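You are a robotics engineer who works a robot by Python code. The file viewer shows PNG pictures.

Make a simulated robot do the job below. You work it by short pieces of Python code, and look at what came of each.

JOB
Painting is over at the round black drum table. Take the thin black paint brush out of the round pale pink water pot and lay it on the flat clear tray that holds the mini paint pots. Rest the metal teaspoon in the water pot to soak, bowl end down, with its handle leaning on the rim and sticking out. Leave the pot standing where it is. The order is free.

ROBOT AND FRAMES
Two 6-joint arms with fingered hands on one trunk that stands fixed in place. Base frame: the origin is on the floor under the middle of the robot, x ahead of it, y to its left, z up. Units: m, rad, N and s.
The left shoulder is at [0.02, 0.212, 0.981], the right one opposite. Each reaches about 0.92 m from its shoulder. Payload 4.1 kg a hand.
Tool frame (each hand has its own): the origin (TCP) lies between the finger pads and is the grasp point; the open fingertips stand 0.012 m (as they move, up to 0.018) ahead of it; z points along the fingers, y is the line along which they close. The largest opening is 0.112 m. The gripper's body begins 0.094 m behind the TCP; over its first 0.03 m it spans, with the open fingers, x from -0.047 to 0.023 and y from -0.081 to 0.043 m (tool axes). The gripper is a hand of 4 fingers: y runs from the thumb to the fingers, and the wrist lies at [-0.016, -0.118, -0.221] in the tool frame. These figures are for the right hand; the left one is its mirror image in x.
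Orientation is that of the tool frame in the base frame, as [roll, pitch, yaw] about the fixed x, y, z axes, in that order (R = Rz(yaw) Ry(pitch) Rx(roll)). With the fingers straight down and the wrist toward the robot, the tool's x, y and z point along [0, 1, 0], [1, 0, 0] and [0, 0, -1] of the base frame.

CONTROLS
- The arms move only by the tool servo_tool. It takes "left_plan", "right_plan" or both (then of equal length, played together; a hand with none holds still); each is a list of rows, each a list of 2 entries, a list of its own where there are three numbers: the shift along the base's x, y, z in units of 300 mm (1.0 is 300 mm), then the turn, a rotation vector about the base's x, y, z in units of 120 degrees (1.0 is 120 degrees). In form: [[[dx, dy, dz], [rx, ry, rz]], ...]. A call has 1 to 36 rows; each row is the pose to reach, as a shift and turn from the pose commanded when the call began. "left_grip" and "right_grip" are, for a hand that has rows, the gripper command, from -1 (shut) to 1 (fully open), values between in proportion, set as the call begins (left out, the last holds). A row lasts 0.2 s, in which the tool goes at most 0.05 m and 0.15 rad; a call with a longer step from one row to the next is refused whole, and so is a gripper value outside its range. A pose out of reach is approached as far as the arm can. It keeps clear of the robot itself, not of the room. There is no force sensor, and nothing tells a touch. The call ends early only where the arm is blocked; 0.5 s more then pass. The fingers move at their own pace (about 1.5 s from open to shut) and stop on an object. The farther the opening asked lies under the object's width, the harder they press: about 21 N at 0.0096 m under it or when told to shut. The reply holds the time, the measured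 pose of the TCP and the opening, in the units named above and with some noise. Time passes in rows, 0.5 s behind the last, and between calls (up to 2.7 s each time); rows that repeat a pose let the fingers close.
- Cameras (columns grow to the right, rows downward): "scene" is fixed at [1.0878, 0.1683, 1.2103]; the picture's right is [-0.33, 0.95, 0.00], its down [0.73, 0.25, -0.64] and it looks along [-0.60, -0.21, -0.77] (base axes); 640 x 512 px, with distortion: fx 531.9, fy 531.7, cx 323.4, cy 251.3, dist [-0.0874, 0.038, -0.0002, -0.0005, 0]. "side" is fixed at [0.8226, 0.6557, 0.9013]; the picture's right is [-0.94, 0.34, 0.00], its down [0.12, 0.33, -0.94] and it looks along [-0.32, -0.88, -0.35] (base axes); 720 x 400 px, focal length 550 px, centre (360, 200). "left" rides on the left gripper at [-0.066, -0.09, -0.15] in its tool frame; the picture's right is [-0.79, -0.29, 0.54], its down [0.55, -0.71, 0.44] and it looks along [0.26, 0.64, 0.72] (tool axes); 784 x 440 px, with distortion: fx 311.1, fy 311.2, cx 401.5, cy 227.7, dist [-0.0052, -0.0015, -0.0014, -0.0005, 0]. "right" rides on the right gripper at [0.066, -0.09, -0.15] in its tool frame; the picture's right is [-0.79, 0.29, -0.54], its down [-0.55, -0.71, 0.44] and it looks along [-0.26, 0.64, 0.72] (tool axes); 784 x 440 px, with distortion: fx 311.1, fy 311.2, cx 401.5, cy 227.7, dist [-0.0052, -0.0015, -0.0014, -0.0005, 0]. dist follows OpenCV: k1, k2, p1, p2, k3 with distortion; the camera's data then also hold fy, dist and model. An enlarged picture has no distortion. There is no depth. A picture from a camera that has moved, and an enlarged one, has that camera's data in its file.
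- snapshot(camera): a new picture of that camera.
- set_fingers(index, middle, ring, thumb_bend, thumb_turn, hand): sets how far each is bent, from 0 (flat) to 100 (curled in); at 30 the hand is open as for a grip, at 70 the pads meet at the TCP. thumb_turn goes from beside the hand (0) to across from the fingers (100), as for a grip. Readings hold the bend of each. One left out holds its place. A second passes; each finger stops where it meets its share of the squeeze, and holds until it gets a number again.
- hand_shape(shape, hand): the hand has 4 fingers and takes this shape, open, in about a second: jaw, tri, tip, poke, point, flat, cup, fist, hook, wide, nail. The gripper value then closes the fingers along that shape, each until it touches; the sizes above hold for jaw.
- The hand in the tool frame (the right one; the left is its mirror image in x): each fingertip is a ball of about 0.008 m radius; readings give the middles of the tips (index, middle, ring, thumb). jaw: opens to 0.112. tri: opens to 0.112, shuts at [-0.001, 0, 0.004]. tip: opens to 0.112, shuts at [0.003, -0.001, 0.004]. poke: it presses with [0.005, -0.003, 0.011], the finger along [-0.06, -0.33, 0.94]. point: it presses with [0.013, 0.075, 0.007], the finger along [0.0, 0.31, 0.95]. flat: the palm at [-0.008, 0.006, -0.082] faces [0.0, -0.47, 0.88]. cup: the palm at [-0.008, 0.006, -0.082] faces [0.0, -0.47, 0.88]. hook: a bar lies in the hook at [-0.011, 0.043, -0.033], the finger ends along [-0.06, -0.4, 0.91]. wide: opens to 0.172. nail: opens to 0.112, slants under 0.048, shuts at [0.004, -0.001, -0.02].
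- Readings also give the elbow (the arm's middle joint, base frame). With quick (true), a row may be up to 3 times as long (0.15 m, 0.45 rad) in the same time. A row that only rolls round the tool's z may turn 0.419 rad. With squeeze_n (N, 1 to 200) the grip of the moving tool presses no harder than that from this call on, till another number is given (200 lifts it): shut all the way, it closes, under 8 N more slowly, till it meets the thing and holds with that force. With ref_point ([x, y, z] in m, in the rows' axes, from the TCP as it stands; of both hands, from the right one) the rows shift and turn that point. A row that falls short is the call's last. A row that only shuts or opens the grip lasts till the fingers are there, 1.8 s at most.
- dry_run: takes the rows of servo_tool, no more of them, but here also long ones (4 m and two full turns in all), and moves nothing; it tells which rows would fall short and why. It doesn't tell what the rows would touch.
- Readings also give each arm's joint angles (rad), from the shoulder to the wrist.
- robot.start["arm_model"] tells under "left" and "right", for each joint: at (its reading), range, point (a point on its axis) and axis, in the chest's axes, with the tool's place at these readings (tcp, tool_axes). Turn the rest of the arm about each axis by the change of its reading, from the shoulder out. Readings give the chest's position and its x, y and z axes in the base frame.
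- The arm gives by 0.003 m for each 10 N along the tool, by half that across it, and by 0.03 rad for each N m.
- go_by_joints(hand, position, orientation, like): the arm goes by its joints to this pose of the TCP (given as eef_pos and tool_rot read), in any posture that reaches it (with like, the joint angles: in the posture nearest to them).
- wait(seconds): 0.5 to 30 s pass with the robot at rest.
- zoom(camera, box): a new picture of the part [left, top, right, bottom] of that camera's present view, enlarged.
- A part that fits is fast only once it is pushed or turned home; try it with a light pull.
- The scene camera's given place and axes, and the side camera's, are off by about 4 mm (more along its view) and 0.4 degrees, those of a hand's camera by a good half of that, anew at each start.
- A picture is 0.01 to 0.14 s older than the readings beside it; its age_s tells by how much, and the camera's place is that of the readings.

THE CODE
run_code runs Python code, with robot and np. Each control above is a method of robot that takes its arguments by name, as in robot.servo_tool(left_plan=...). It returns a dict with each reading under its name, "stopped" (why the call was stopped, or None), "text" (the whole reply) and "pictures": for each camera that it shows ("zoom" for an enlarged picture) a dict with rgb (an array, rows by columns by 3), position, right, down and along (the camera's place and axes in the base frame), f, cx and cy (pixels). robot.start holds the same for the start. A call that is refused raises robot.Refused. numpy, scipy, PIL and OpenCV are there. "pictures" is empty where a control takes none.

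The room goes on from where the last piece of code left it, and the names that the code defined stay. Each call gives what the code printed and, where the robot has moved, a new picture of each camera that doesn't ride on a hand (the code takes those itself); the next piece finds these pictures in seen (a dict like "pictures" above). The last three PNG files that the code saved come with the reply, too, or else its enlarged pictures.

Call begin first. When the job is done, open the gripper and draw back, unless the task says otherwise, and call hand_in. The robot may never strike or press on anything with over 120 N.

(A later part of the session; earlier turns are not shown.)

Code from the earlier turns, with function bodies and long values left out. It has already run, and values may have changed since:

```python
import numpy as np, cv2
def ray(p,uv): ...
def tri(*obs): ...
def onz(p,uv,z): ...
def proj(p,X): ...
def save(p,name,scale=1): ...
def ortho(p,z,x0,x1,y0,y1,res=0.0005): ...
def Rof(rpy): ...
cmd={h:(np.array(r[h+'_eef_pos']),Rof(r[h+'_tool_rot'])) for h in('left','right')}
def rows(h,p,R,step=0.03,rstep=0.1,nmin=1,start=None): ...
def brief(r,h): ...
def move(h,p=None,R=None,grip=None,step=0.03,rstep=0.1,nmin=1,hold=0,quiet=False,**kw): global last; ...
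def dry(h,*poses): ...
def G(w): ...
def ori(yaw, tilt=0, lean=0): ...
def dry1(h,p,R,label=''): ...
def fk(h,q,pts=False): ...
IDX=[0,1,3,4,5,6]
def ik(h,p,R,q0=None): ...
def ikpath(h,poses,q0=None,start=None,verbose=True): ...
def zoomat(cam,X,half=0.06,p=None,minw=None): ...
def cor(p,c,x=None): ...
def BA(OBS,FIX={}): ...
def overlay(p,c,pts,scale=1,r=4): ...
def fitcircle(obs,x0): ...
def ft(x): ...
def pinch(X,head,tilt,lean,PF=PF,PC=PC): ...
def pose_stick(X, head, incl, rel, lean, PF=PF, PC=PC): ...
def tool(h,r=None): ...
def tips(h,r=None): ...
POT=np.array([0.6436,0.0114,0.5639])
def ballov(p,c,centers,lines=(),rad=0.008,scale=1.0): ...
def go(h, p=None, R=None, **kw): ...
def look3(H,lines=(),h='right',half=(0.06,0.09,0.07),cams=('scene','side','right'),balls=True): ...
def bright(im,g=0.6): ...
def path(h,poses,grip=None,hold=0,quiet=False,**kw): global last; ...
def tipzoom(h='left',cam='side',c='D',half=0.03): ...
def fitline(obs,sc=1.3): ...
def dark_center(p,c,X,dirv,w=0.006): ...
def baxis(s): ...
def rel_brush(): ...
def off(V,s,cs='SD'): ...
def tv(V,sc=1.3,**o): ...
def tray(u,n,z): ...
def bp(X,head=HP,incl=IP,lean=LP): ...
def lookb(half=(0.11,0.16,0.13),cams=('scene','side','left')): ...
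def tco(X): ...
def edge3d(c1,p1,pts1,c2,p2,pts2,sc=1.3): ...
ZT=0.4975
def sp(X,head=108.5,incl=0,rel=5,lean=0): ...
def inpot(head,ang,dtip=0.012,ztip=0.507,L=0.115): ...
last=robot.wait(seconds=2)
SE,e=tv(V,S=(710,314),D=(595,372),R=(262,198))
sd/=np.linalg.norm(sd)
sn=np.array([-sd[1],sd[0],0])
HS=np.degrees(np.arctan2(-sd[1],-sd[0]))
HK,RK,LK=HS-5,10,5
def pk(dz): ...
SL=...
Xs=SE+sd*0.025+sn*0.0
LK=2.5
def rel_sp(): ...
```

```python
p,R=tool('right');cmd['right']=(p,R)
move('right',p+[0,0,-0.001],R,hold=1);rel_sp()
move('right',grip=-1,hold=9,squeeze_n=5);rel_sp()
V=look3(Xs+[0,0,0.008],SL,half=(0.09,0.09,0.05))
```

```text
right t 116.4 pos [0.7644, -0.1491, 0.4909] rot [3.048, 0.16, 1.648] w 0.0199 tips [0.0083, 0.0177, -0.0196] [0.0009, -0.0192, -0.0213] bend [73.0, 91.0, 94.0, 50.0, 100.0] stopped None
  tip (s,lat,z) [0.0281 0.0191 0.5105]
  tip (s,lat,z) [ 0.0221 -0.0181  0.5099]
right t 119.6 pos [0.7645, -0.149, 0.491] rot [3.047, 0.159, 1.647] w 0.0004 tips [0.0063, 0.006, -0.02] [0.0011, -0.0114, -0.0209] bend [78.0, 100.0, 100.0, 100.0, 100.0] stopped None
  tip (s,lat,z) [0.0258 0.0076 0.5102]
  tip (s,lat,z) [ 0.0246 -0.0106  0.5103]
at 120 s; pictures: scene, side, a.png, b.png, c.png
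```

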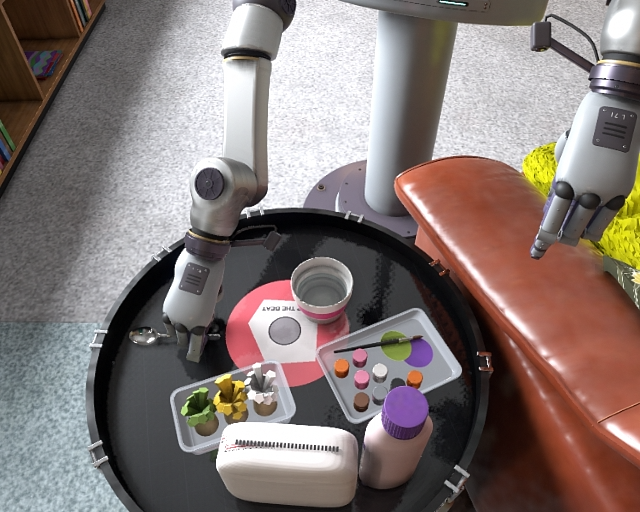

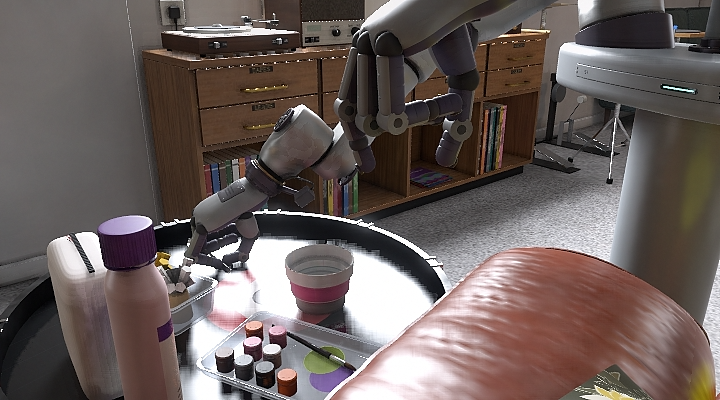

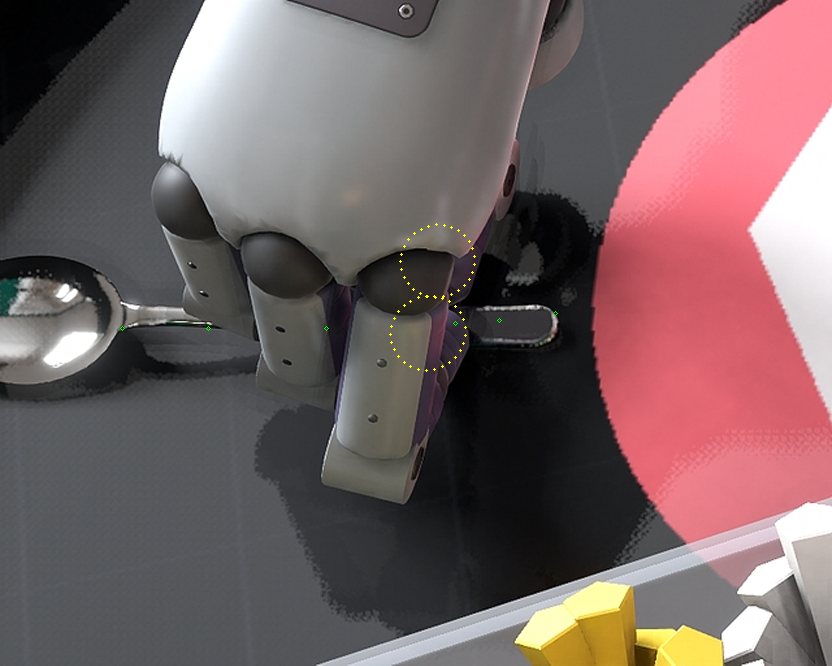

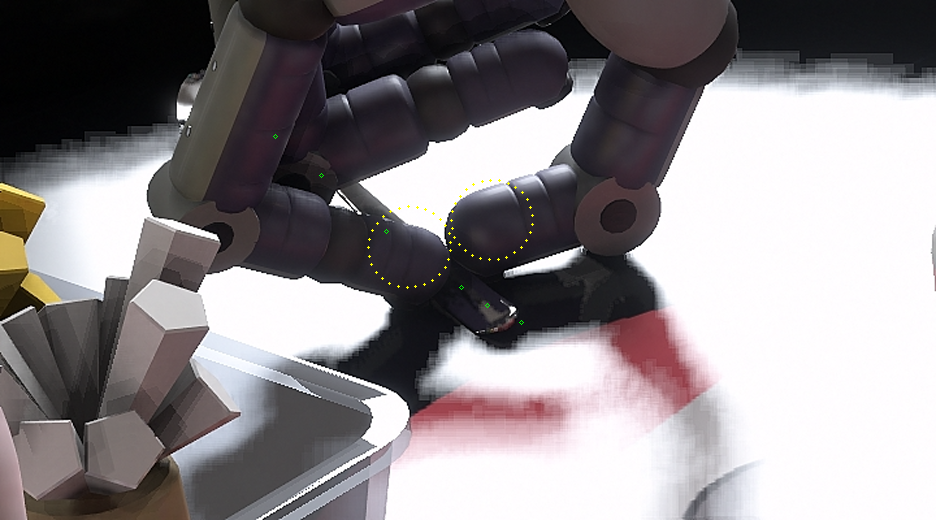

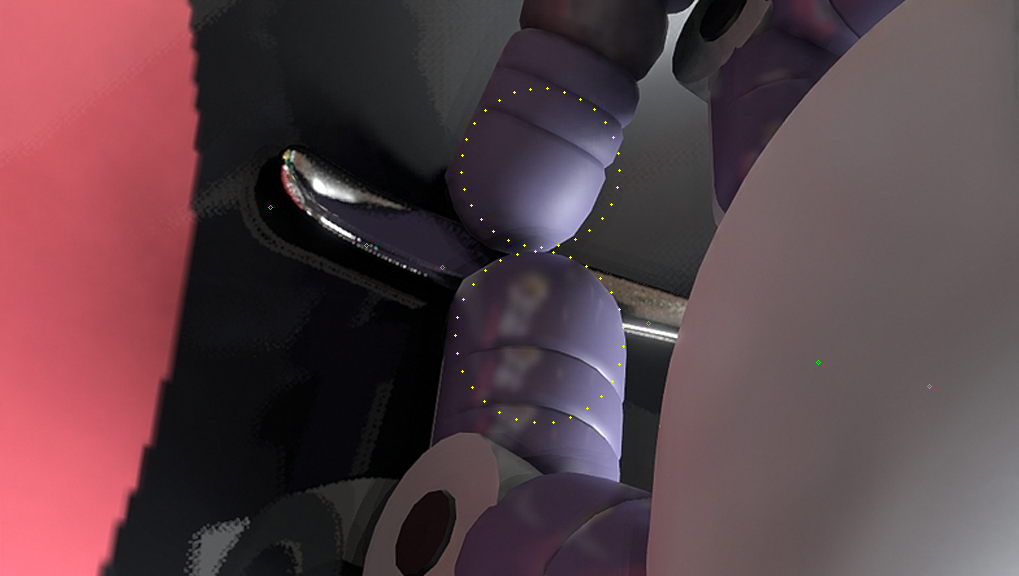

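```python
p,R=tool('right');cmd['right']=(p,R)
move('right',p+[0,0,0.022],R,step=0.005,hold=2);rel_sp()
V=look3(Xs+sd*0.035+[0,0,0.015],SL,half=(0.10,0.10,0.07))
```

```text
right t 121.1 pos [0.7652, -0.148, 0.5126] rot [3.047, 0.161, 1.648] w 0.0 tips [0.0063, 0.006, -0.02] [0.0011, -0.0114, -0.0209] bend [78.0, 100.0, 100.0, 100.0, 100.0] stopped None
  tip (s,lat,z) [0.0252 0.0086 0.5318]
  tip (s,lat,z) [ 0.0239 -0.0095  0.5319]
at 121 s; pictures: scene, side, a.png, b.png, c.png
```

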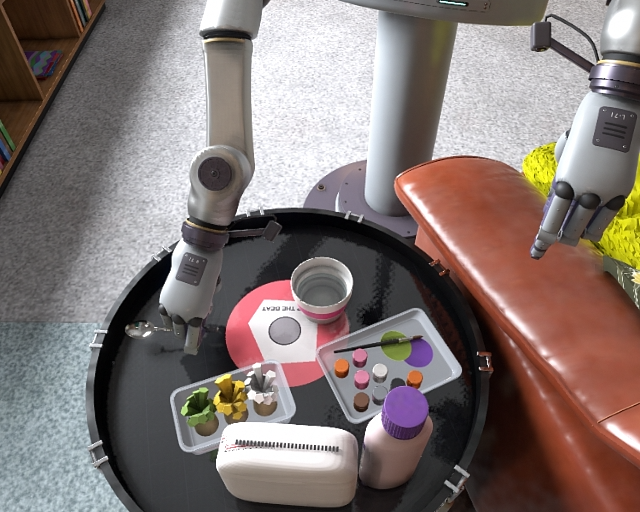

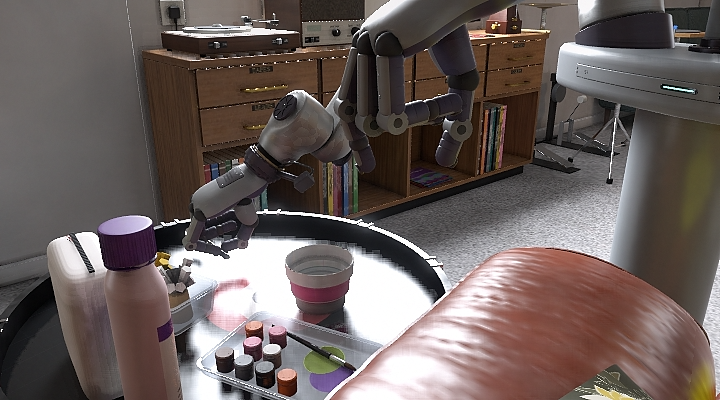

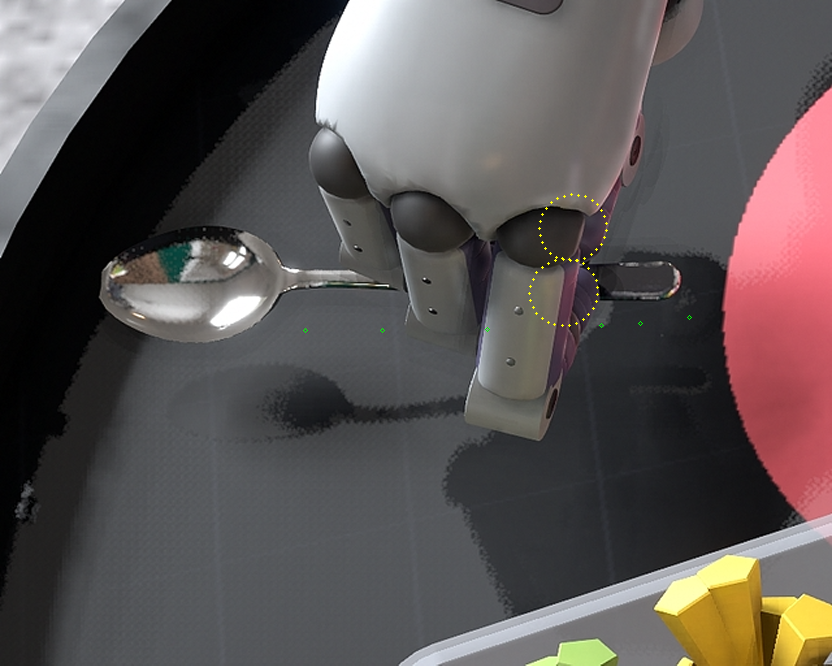

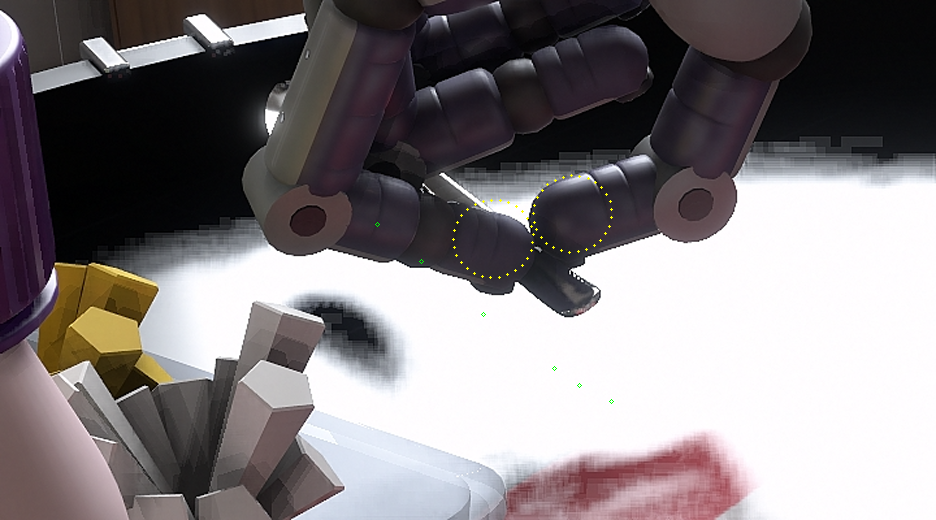

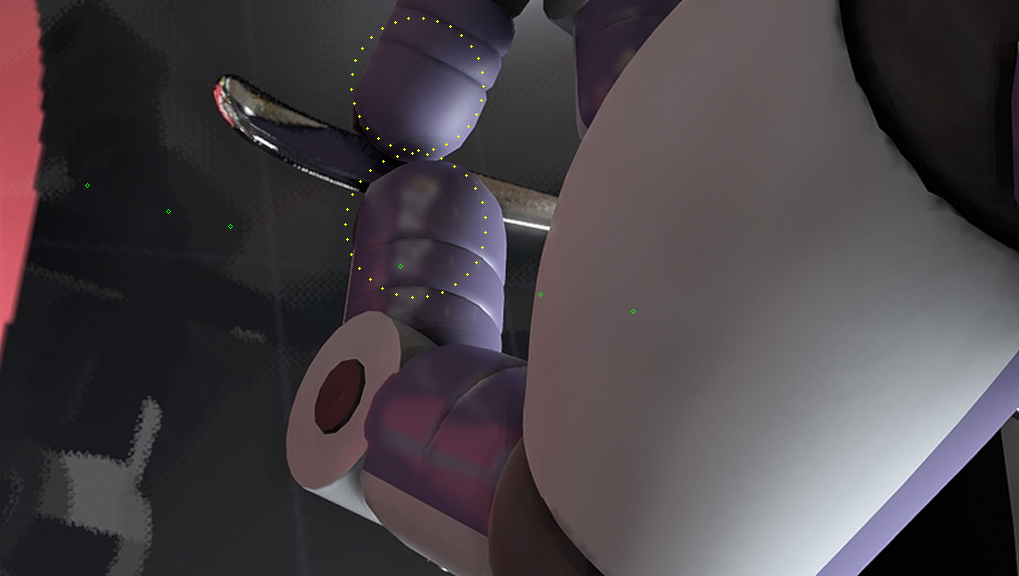

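```python
p,R=tool('right');cmd['right']=(p,R)
a=sp(np.array([0.72,-0.13,0.545]),112,0,10,3);b=sp(np.array([0.665,-0.10,0.56]),112,-8,10,3)
ikpath('right',[a,b]);dry('right',a,b)
move('right',*a,step=0.008)
move('right',*b,step=0.008,rstep=0.03,hold=2)
print(last['right_joint angles'])
V=look3(np.array([0.68,-0.14,0.555]),[],half=(0.10,0.11,0.08))
```

```text
right [ 0.723 -0.136  0.535] q [ 0.11  1.55  1.13 -2.58  0.41  2.11] err 0.0000 worst 0.0000 maxstep 0.34
   right [ 0.667 -0.105  0.549] q [ 0.11  1.43  1.4  -2.82  0.44  2.44] err 0.0000 worst 0.0000 maxstep 0.17
every row is in reach
right fingertips at the last pose, as now bent (base frame): [[0.671, -0.097, 0.568], [0.645, -0.117, 0.599], [0.642, -0.134, 0.609], [0.654, -0.105, 0.569]]
right t 123.0 pos [0.7211, -0.1378, 0.5345] rot [3.052, 0.148, 1.676] w 0.0 tips [0.0063, 0.006, -0.02] [0.0011, -0.0114, -0.0209] bend [78.0, 100.0, 100.0, 100.0, 100.0] stopped None
right t 125.2 pos [0.6669, -0.1036, 0.549] rot [3.089, 0.019, 1.679] w 0.0 tips [0.0063, 0.006, -0.02] [0.0011, -0.0114, -0.0209] bend [78.0, 100.0, 100.0, 100.0, 100.0] stopped None
[0.11, 1.429, 0.0, 1.396, -2.803, 0.435, 2.428]
at 125 s; pictures: scene, side, a.png, b.png, c.png
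```

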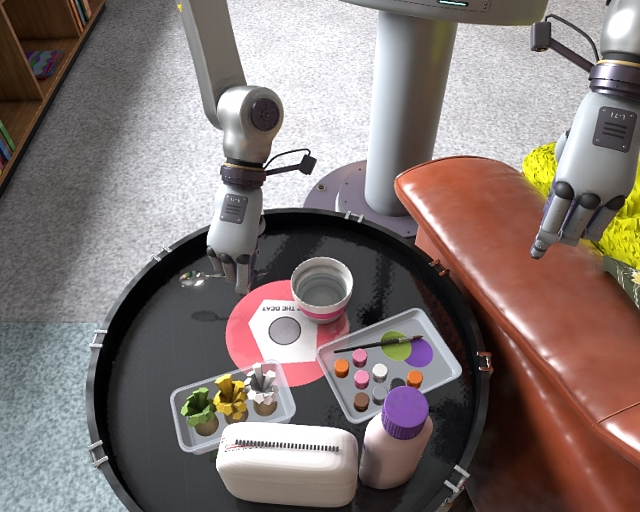

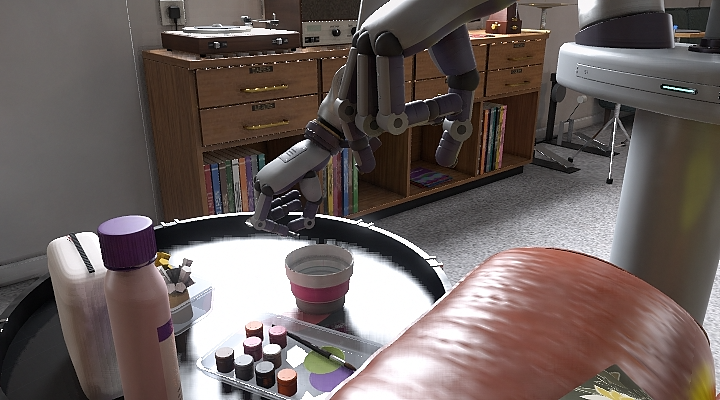

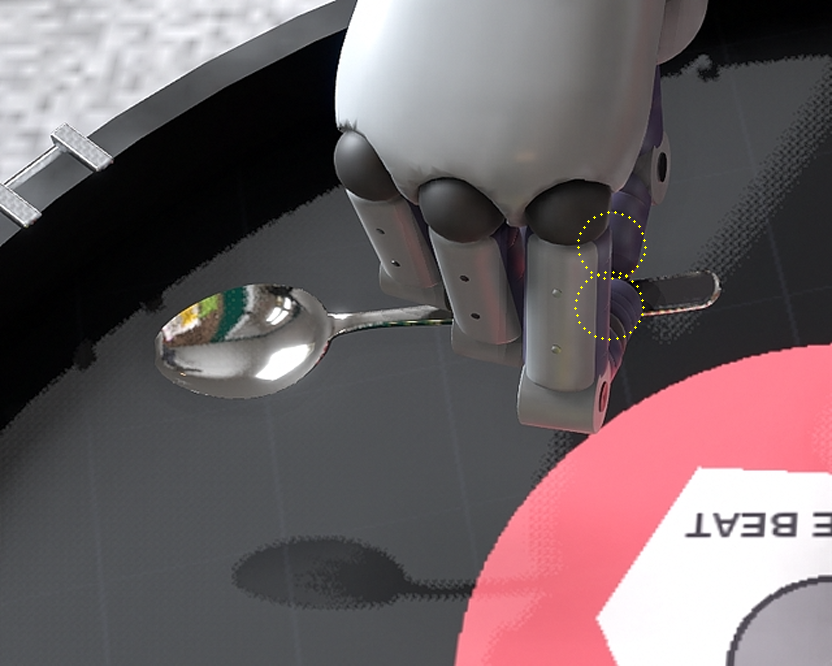

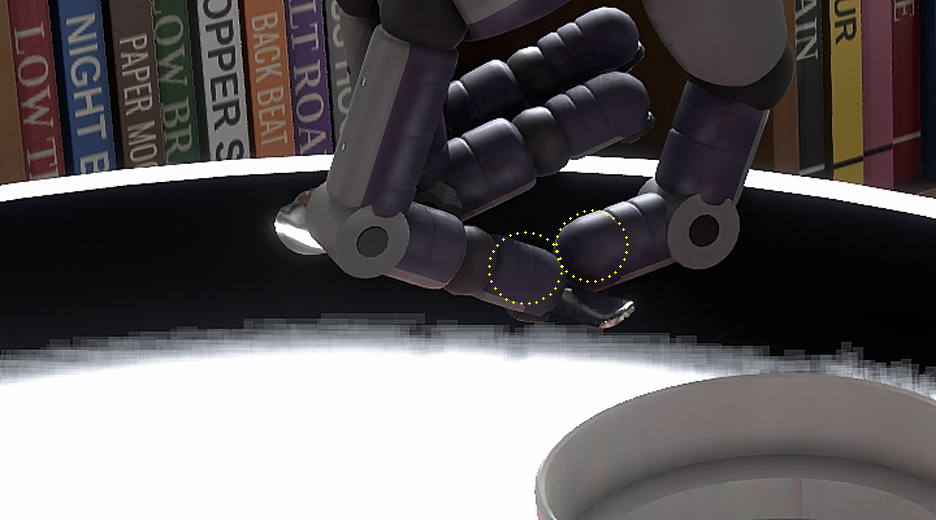

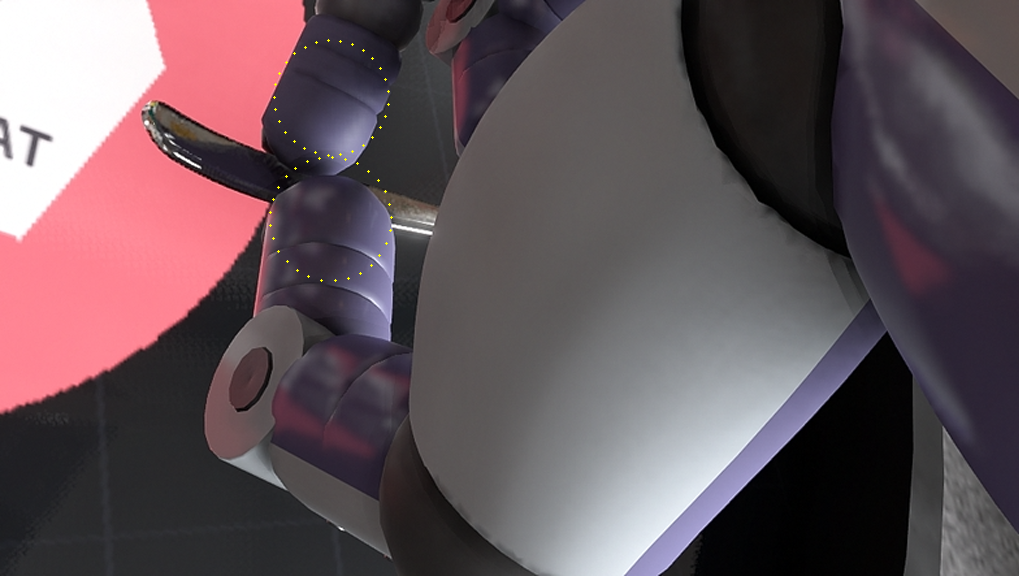

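```python
p,R=tool('right')
Ew,e=tv(V,S=(719,286),D=(620,314),R=(147,113));ENDt=R.T@(Ew-p);print('end',Ew,e,ENDt)
o,d=ray(cor(V['S'],'S'),(np.array([156,352])+.5)/1.3-.5)
for t in np.arange(0.80,0.90,0.005):
    X=o+d*t;print(round(t,3),X,round(np.linalg.norm(X-Ew),4),R.T@(X-p),proj(cor(V['D'],'D'),X)[0]*1.3)
```

```text
end [ 0.6538 -0.0762  0.5638] [0.0004, 0.0006, 0.0004] [ 0.0283 -0.0093 -0.0159]
0.8 [ 0.7298 -0.1813  0.5871] 0.1318 [-0.0847  0.056  -0.0336] [200.2865  95.796 ]
0.805 [ 0.7276 -0.1835  0.5832] 0.1316 [-0.0866  0.0533 -0.0298] [209.8751 106.8871]
0.81 [ 0.7253 -0.1857  0.5793] 0.1317 [-0.0885  0.0507 -0.026 ] [219.3768 117.8778]
0.815 [ 0.7231 -0.1879  0.5754] 0.1319 [-0.0903  0.048  -0.0222] [228.7928 128.7692]
0.82 [ 0.7208 -0.19    0.5715] 0.1323 [-0.0922  0.0453 -0.0184] [238.1243 139.5629]
0.825 [ 0.7186 -0.1922  0.5676] 0.1329 [-0.094   0.0426 -0.0146] [247.3723 150.2601]
0.83 [ 0.7164 -0.1944  0.5637] 0.1337 [-0.0959  0.04   -0.0108] [256.5381 160.8621]
0.835 [ 0.7141 -0.1966  0.5598] 0.1347 [-0.0977  0.0373 -0.007 ] [265.6226 171.3702]
0.84 [ 0.7119 -0.1988  0.5559] 0.1359 [-0.0996  0.0346 -0.0032] [274.627  181.7856]
0.845 [ 0.7096 -0.201   0.552 ] 0.1372 [-0.1015  0.032   0.0006] [283.5523 192.1095]
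0.85 [ 0.7074 -0.2032  0.5481] 0.1387 [-0.1033  0.0293  0.0044] [292.3996 202.3431]
0.855 [ 0.7051 -0.2053  0.5442] 0.1403 [-0.1052  0.0266  0.0082] [301.1698 212.4877]
0.86 [ 0.7029 -0.2075  0.5403] 0.1421 [-0.107   0.0239  0.012 ] [309.864  222.5443]
0.865 [ 0.7006 -0.2097  0.5364] 0.1441 [-0.1089  0.0213  0.0158] [318.4832 232.5141]
0.87 [ 0.6984 -0.2119  0.5325] 0.1462 [-0.1107  0.0186  0.0196] [327.0283 242.3982]
0.875 [ 0.6961 -0.2141  0.5286] 0.1485 [-0.1126  0.0159  0.0234] [335.5003 252.1977]
0.88 [ 0.6939 -0.2163  0.5247] 0.1508 [-0.1145  0.0133  0.0272] [343.9001 261.9138]
0.885 [ 0.6917 -0.2185  0.5208] 0.1533 [-0.1163  0.0106  0.031 ] [352.2287 271.5474]
0.89 [ 0.6894 -0.2207  0.5169] 0.156 [-0.1182  0.0079  0.0348] [360.4868 281.0996]
0.895 [ 0.6872 -0.2228  0.513 ] 0.1587 [-0.12    0.0052  0.0386] [368.6755 290.5715]
at 125 s; pictures: none, as the robot has not moved
```

```python
TIPs=np.array([-0.1033,0.029,0.0045]);ENDs=ENDt.copy()
xs=(ENDs-TIPs)/np.linalg.norm(ENDs-TIPs);ys=np.array([0.28,0.96,0.03]);ys-=xs*(ys@xs);ys/=np.linalg.norm(ys);PFs=np.stack([xs,ys,np.cross(xs,ys)],1)
def spp(tipw,head,ang,lean): return pose_stick(tipw,head,-ang,0,lean,PFs,TIPs)
def tipin(head,dtip=0.016,z=0.506): return np.r_[POT[:2]-dtip*np.array([np.cos(np.radians(head)),np.sin(np.radians(head))]),z]
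caps={'ringPIP':((-0.034,0.030,-0.087),(-0.033,0.027,-0.032),0.012),'ringmid':((-0.033,0.027,-0.032),(-0.028,-0.023,-0.055),0.010),
'midPIP':((-0.011,0.035,-0.085),(-0.011,0.032,-0.029),0.012),'midmid':((-0.011,0.032,-0.029),(-0.011,-0.018,-0.04),0.010),
'thumb':((0.001,-0.011,-0.02),(0.004,-0.042,-0.022),0.011),'index':((0.007,0.006,-0.02),(0.011,0.052,-0.03),0.012),'palm':((-0.034,0.02,-0.09),(-0.03,-0.05,-0.14),0.02)}
def rimd(X): return np.hypot(np.linalg.norm(X[...,:2]-POT[:2],axis=-1)-0.046,X[...,2]-POT[2])
def clear(p,R):
    out={}
    for k,(a,b,r_) in caps.items():
        pts=np.linspace(a,b,20)@R.T+p;out[k]=round(float(rimd(pts).min()-r_)*1e3)
    out['spoon']=round(float(rimd(np.linspace(TIPs,ENDs,100)@R.T+p).min())*1e3)
    return out
for head in(115,125,135):
  for ang in(46,52):
    for lean in(0,10):
        p_,R_=spp(tipin(head),head,ang,lean);qq,e=ik('right',p_,R_,[0,1.5,0,1.2,-2.0,-0.5,2.0]);q2,e2_=ik('right',p_+[0,0,0.085],R_,qq)
        print(head,ang,lean,np.round(qq[IDX],2),np.round(q2[IDX],2),round(e+e2_,4),clear(p_,R_))
```

```text
115 46 0 [-0.15  1.49  1.37 -0.89 -0.28  1.07] [-0.2   1.29  1.53 -0.91 -0.25  1.14] 0.0 {'ringPIP': 14, 'ringmid': 16, 'midPIP': 11, 'midmid': 13, 'thumb': 21, 'index': 21, 'palm': 44, 'spoon': 4}
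115 46 10 [-0.19  1.49  1.43 -0.42 -0.46  0.69] [-0.25  1.29  1.59 -0.37 -0.41  0.7 ] 0.0 {'ringPIP': 19, 'ringmid': 21, 'midPIP': 15, 'midmid': 17, 'thumb': 20, 'index': 21, 'palm': 45, 'spoon': 4}
115 52 0 [-0.07  1.49  1.36 -1.19 -0.36  1.35] [-0.12  1.29  1.53 -1.21 -0.34  1.42] 0.0 {'ringPIP': 20, 'ringmid': 22, 'midPIP': 17, 'midmid': 19, 'thumb': 25, 'index': 26, 'palm': 40, 'spoon': 13}
115 52 10 [-0.13  1.49  1.45 -0.64 -0.5   0.92] [-0.19  1.28  1.61 -0.6  -0.46  0.94] 0.0 {'ringPIP': 25, 'ringmid': 27, 'midPIP': 22, 'midmid': 24, 'thumb': 25, 'index': 26, 'palm': 40, 'spoon': 13}
125 46 0 [-0.06  1.5   1.33 -1.48 -0.33  1.43] [-0.11  1.3   1.5  -1.53 -0.31  1.53] 0.0 {'ringPIP': 14, 'ringmid': 16, 'midPIP': 11, 'midmid': 13, 'thumb': 21, 'index': 21, 'palm': 44, 'spoon': 4}
125 46 10 [-0.12  1.49  1.44 -0.81 -0.44  0.88] [-0.17  1.28  1.61 -0.79 -0.41  0.92] 0.0 {'ringPIP': 19, 'ringmid': 21, 'midPIP': 15, 'midmid': 17, 'thumb': 20, 'index': 21, 'palm': 45, 'spoon': 4}
125 52 0 [ 0.02  1.53  1.24 -1.79 -0.44  1.75] [-0.04  1.32  1.42 -1.8  -0.42  1.81] 0.0 {'ringPIP': 20, 'ringmid': 22, 'midPIP': 17, 'midmid': 19, 'thumb': 25, 'index': 26, 'palm': 40, 'spoon': 13}
125 52 10 [-0.05  1.49  1.41 -1.07 -0.48  1.14] [-0.11  1.29  1.59 -1.05 -0.46  1.18] 0.0 {'ringPIP': 25, 'ringmid': 27, 'midPIP': 22, 'midmid': 24, 'thumb': 25, 'index': 26, 'palm': 40, 'spoon': 13}
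135 46 0 [ 0.02  1.54  1.16 -2.1  -0.46  1.85] [-0.02  1.34  1.35 -2.11 -0.45  1.92] 0.0 {'ringPIP': 14, 'ringmid': 16, 'midPIP': 11, 'midmid': 13, 'thumb': 21, 'index': 21, 'palm': 44, 'spoon': 4}
135 46 10 [-0.03  1.49  1.4  -1.29 -0.45  1.14] [-0.09  1.29  1.57 -1.28 -0.43  1.2 ] 0.0 {'ringPIP': 19, 'ringmid': 21, 'midPIP': 15, 'midmid': 17, 'thumb': 20, 'index': 21, 'palm': 45, 'spoon': 4}
135 52 0 [ 0.07  1.6   0.98 -2.28 -0.63  2.08] [ 0.02  1.38  1.21 -2.25 -0.61  2.1 ] 0.0 {'ringPIP': 20, 'ringmid': 22, 'midPIP': 17, 'midmid': 19, 'thumb': 25, 'index': 26, 'palm': 40, 'spoon': 13}
135 52 10 [ 0.03  1.52  1.31 -1.58 -0.51  1.46] [-0.02  1.31  1.49 -1.56 -0.5   1.49] 0.0 {'ringPIP': 25, 'ringmid': 27, 'midPIP': 22, 'midmid': 24, 'thumb': 25, 'index': 26, 'palm': 40, 'spoon': 13}
at 125 s; pictures: none, as the robot has not moved
```

```python
HD,AN=130,47
pF,RF=spp(tipin(HD),HD,AN,0)
cmd['right']=tool('right');p,R=cmd['right']
qa,e=ik('right',p,R);print(np.round(qa,3),last['right_joint angles'],e)
pm,Rm=sp(np.array([0.66,-0.04,0.645]),110,-8,10,0)
qm,e=ik('right',pm,Rm,qa);print(np.round(qm,2),e)
qb,e=ik('right',pF+[0,0,0.085],RF,[0,1.3,0,1.4,-1.85,-0.4,1.75]);print(np.round(qb,2),e)
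ps=[fk('right',qm+(qb-qm)*k) for k in np.linspace(0,1,29)[1:]]
for (pp,RR) in ps[::3]: print(pp,'tip',pp+RR@TIPs,clear(pp,RR)['spoon'])
dry('right',(pm,Rm),*ps)
move('right',pm,Rm,step=0.008,rstep=0.03,hold=1);print(last['right_joint angles'])
```

```text
[ 0.108  1.429  0.     1.394 -2.8    0.433  2.425] [0.11, 1.429, 0.0, 1.396, -2.803, 0.435, 2.428] 5.653812224580247e-14
[-0.1   1.28  0.    1.55 -2.38  0.46  2.21] 3.531450372564955e-09
[-0.05  1.32  0.    1.42 -1.89 -0.39  1.79] 2.0425276908193658e-11
[ 0.658  -0.0421  0.6314] tip [ 0.6963 -0.1424  0.6283] 80
[ 0.6478 -0.033   0.6248] tip [ 0.6883 -0.1319  0.6143] 71
[ 0.6382 -0.0226  0.6207] tip [ 0.6805 -0.1195  0.6024] 62
[ 0.6294 -0.0112  0.6192] tip [ 0.6734 -0.1055  0.5929] 54
[0.6217 0.001  0.6202] tip [ 0.667  -0.0901  0.5857] 45
[0.6151 0.0136 0.6237] tip [ 0.6617 -0.0734  0.5812] 36
[0.6099 0.0263 0.6297] tip [ 0.6575 -0.0558  0.5794] 26
[0.6061 0.0388 0.6381] tip [ 0.6548 -0.0376  0.5804] 17
[0.6037 0.0509 0.6487] tip [ 0.6535 -0.0191  0.5843] 25
[0.6028 0.0621 0.6614] tip [ 0.6539 -0.0009  0.591 ] 40
every row is in reach
right fingertips at the last pose, as now bent (base frame): [[0.613, 0.059, 0.68], [0.607, 0.018, 0.698], [0.611, 0.0, 0.696], [0.6, 0.046, 0.68]]
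right t 128.3 pos [0.6622, -0.0451, 0.6339] rot [3.127, 0.034, 1.653] w 0.0 tips [0.0063, 0.006, -0.02] [0.0006, -0.0109, -0.0207] bend [78.0, 100.0, 100.0, 100.0, 100.0] stopped None
[-0.093, 1.276, 0.0, 1.553, -2.395, 0.464, 2.22]
at 128 s; pictures: scene, side
```

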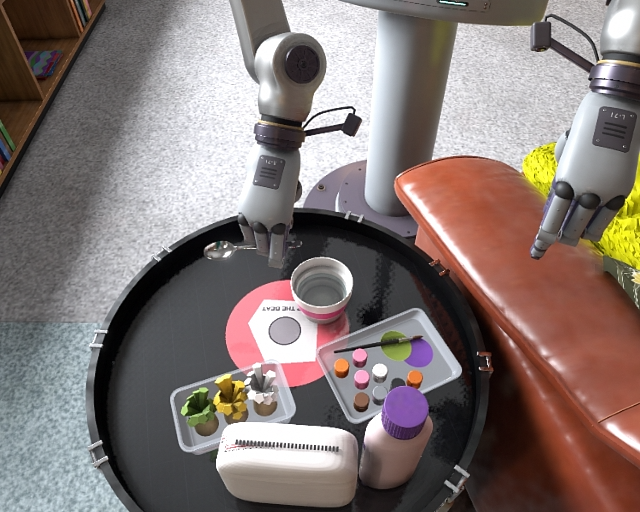

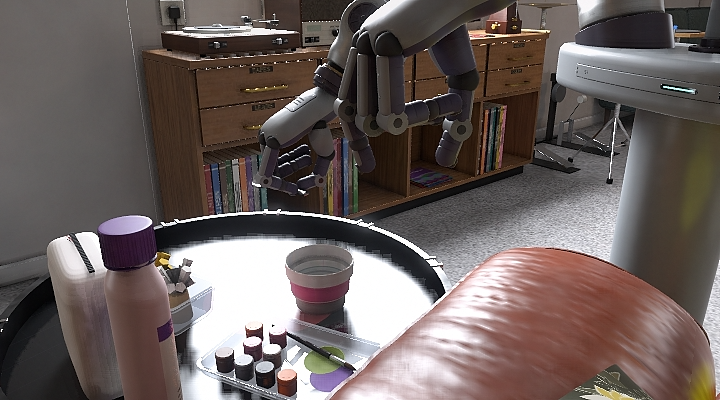

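```python
cmd['right']=tool('right')
qm2,e=ik('right',pm+[0,0,0.015],Rm,qm)
qb,e=ik('right',pF+[0,0,0.105],RF,qb)
ps=[(cmd['right'][0]+[0,0,0.007],cmd['right'][1])]+[fk('right',qm2+(qb-qm2)*k) for k in np.linspace(0,1,31)]
print(min(clear(pp,RR)['spoon'] for pp,RR in ps))
r=dry('right',*ps)
if 'every row is in reach' in r['text']:
    path('right',ps,hold=2);print(last['right_joint angles'])
def spl():
    p,R=tool('right');return list(np.linspace(TIPs,ENDs,8)@R.T+p)
V=look3(np.mean(spl(),0)-[0,0,0.03],spl(),half=(0.13,0.19,0.14),cams=('scene','side','left'),balls=False)
```

```text
36
every row is in reach
right fingertips at the last pose, as now bent (base frame): [[0.613, 0.059, 0.7], [0.606, 0.019, 0.718], [0.611, 0.0, 0.717], [0.6, 0.046, 0.7]]
right t 135.2 pos [0.6004, 0.0594, 0.6833] rot [-2.944, -0.648, 1.905] w 0.0 tips [0.0063, 0.006, -0.02] [0.0006, -0.0109, -0.0207] bend [78.0, 100.0, 100.0, 100.0, 100.0] stopped None
[-0.054, 1.271, 0.0, 1.454, -1.93, -0.391, 1.838]
at 135 s; pictures: scene, side, a.png, b.png, c.png
```

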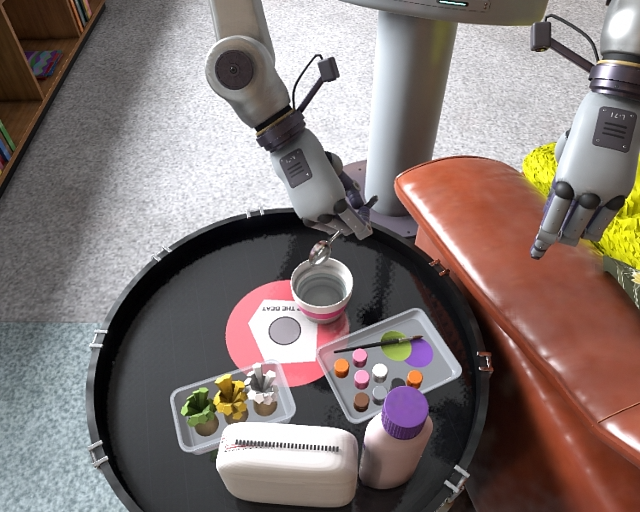

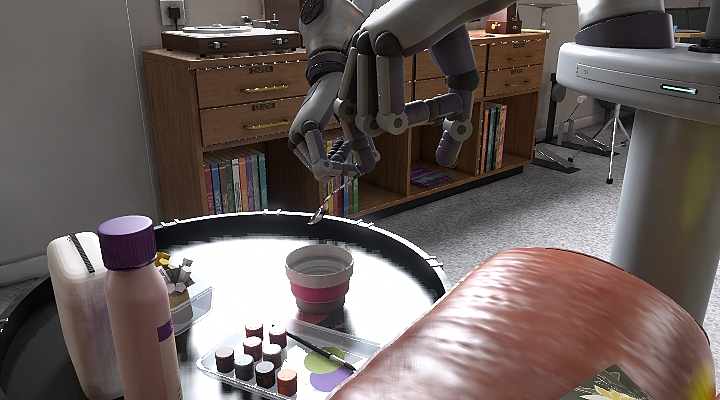

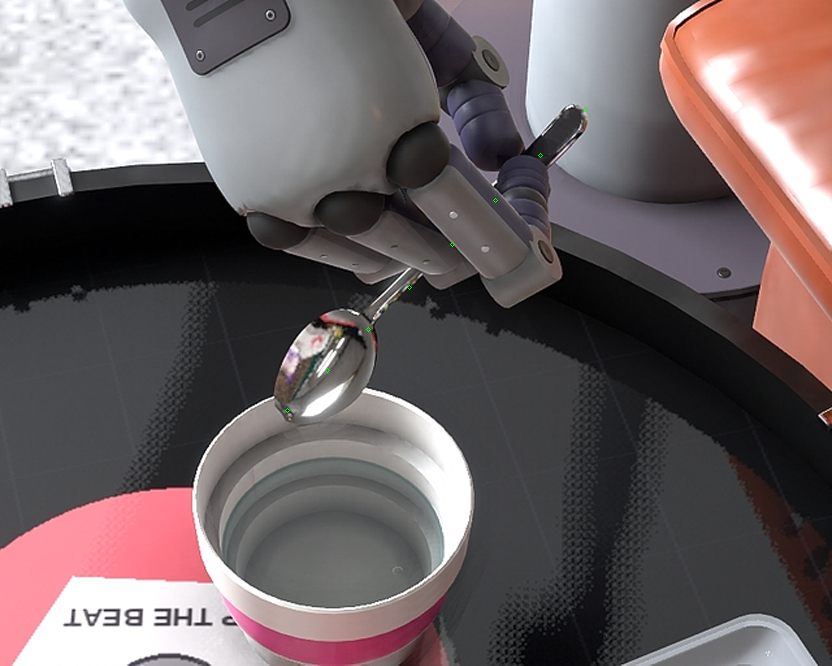

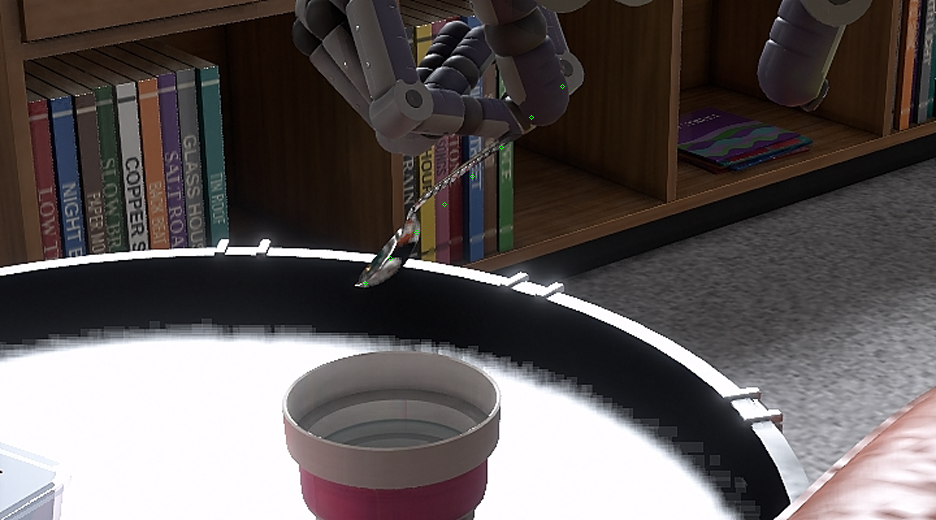

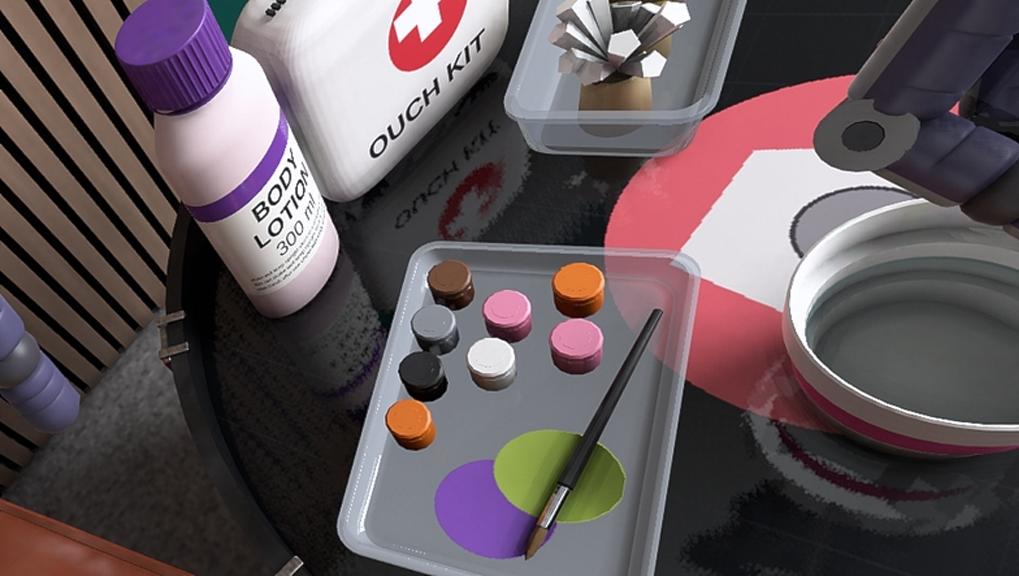

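```python
p,R=tool('right')
tw,e=tv(V,S=(286,418),D=(355,287));print(tw,e,R.T@(tw-p));TIPs=R.T@(tw-p)
ro=[('S',V['S'],(np.array(uv)+.5)/1.3-.5) for uv in[(192,500),(474,500),(335,610),(400,397)]]+[('D',V['D'],(np.array(uv)+.5)/1.3-.5) for uv in[(283,403),(501,396),(392,351),(392,449)]]
fit=fitcircle(ro,[0.645,0.012,0.565,0.046]);print('rim now',fit,'was',POT)
POT=np.r_[fit[0][:2],POT[2]] if fit[1]<0.002 else POT
xs=(ENDs-TIPs)/np.linalg.norm(ENDs-TIPs);ys=np.array([0.28,0.96,0.03]);ys-=xs*(ys@xs);ys/=np.linalg.norm(ys);PFs=np.stack([xs,ys,np.cross(xs,ys)],1)
pF,RF=spp(tipin(HD,0.017,0.506),HD,AN,0);print(clear(pF,RF))
go('right',pF+[0,0,0.05],RF,step=0.008)
go('right',pF+[0,0,0.008],RF,step=0.004,hold=2)
p,R=tool('right');print('tip',p+R@TIPs,clear(p,R))
V=look3(np.array([0.63,0.025,0.56]),spl(),half=(0.09,0.13,0.12),balls=False)
```

```text
[ 0.6553 -0.0028  0.6126] [0.0008, 0.0008] [-0.1038  0.0328  0.0036]
rim now (array([0.6436, 0.009 , 0.5638, 0.0468]), np.float64(0.00047694219166643376)) was [0.6436 0.0114 0.5639]
{'ringPIP': 17, 'ringmid': 19, 'midPIP': 12, 'midmid': 14, 'thumb': 22, 'index': 22, 'palm': 44, 'spoon': 7}
right t 137.0 pos [0.6042, 0.0601, 0.6264] rot [-2.929, -0.654, 1.879] w 0.0 tips [0.0063, 0.006, -0.02] [0.0006, -0.0109, -0.0207] bend [78.0, 100.0, 100.0, 100.0, 100.0] stopped None
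right t 139.7 pos [0.6021, 0.0599, 0.5835] rot [-2.918, -0.653, 1.871] w 0.0 tips [0.0063, 0.006, -0.02] [0.0006, -0.0109, -0.0207] bend [78.0, 100.0, 100.0, 100.0, 100.0] stopped None
tip [ 0.6544 -0.0034  0.5118] {'ringPIP': 20, 'ringmid': 22, 'midPIP': 18, 'midmid': 20, 'thumb': 28, 'index': 28, 'palm': 49, 'spoon': 10}
at 140 s; pictures: scene, side, a.png, b.png, c.png
```

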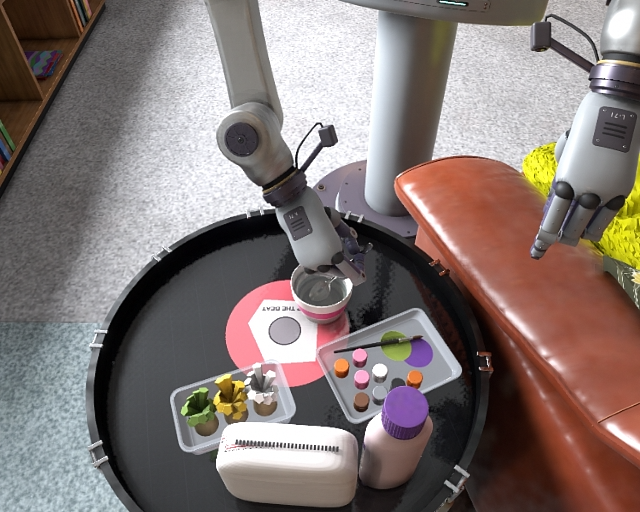

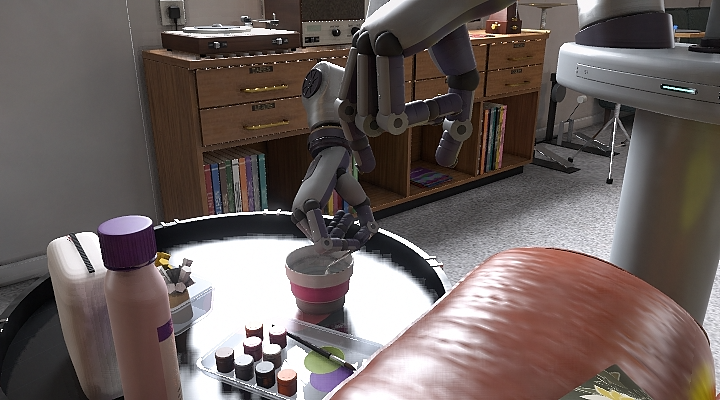

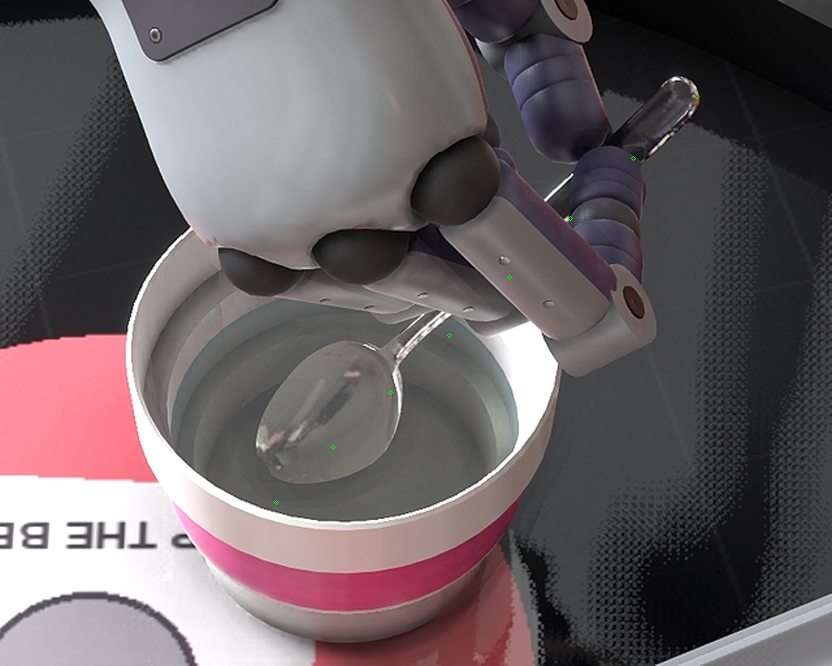

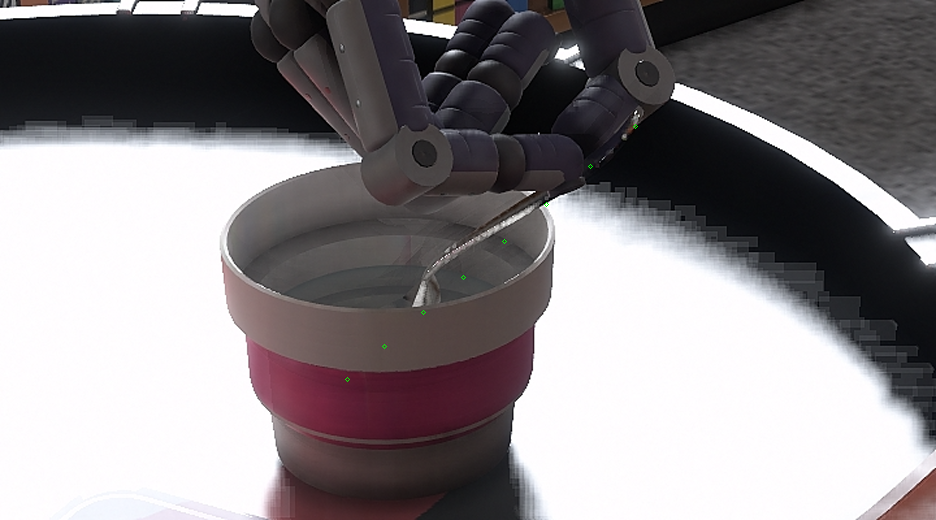

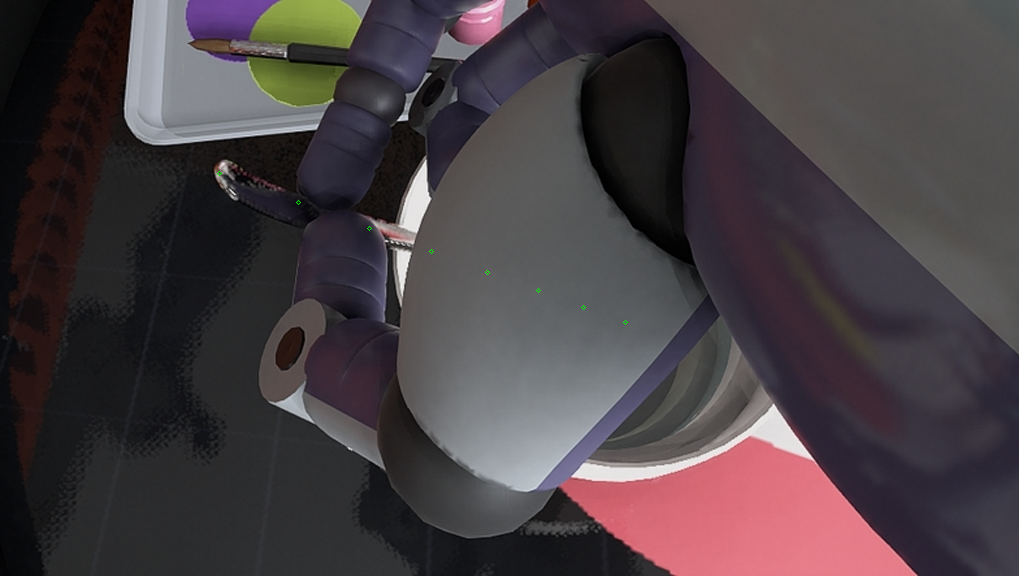

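```python
pF,RF=spp(tipin(HD,0.017,0.5065),HD,44,0);print(clear(pF,RF))
go('right',pF,RF,step=0.002,rstep=0.012,hold=2)
p,R=tool('right');print('tip',p+R@TIPs,clear(p,R),'cmd',pF)
V=look3(np.array([0.63,0.025,0.56]),spl(),half=(0.09,0.10,0.12),balls=False)
```

```text
{'ringPIP': 14, 'ringmid': 16, 'midPIP': 10, 'midmid': 12, 'thumb': 21, 'index': 21, 'palm': 47, 'spoon': 2}
right t 141.4 pos [0.5987, 0.0631, 0.5755] rot [-2.942, -0.591, 1.887] w 0.0 tips [0.0063, 0.006, -0.02] [0.0006, -0.0109, -0.0207] bend [78.0, 100.0, 100.0, 100.0, 100.0] stopped None
tip [ 0.6537 -0.0037  0.5093] {'ringPIP': 14, 'ringmid': 16, 'midPIP': 12, 'midmid': 14, 'thumb': 24, 'index': 23, 'palm': 50, 'spoon': 3} cmd [0.5997 0.0622 0.5735]
at 141 s; pictures: scene, side, a.png, b.png, c.png
```

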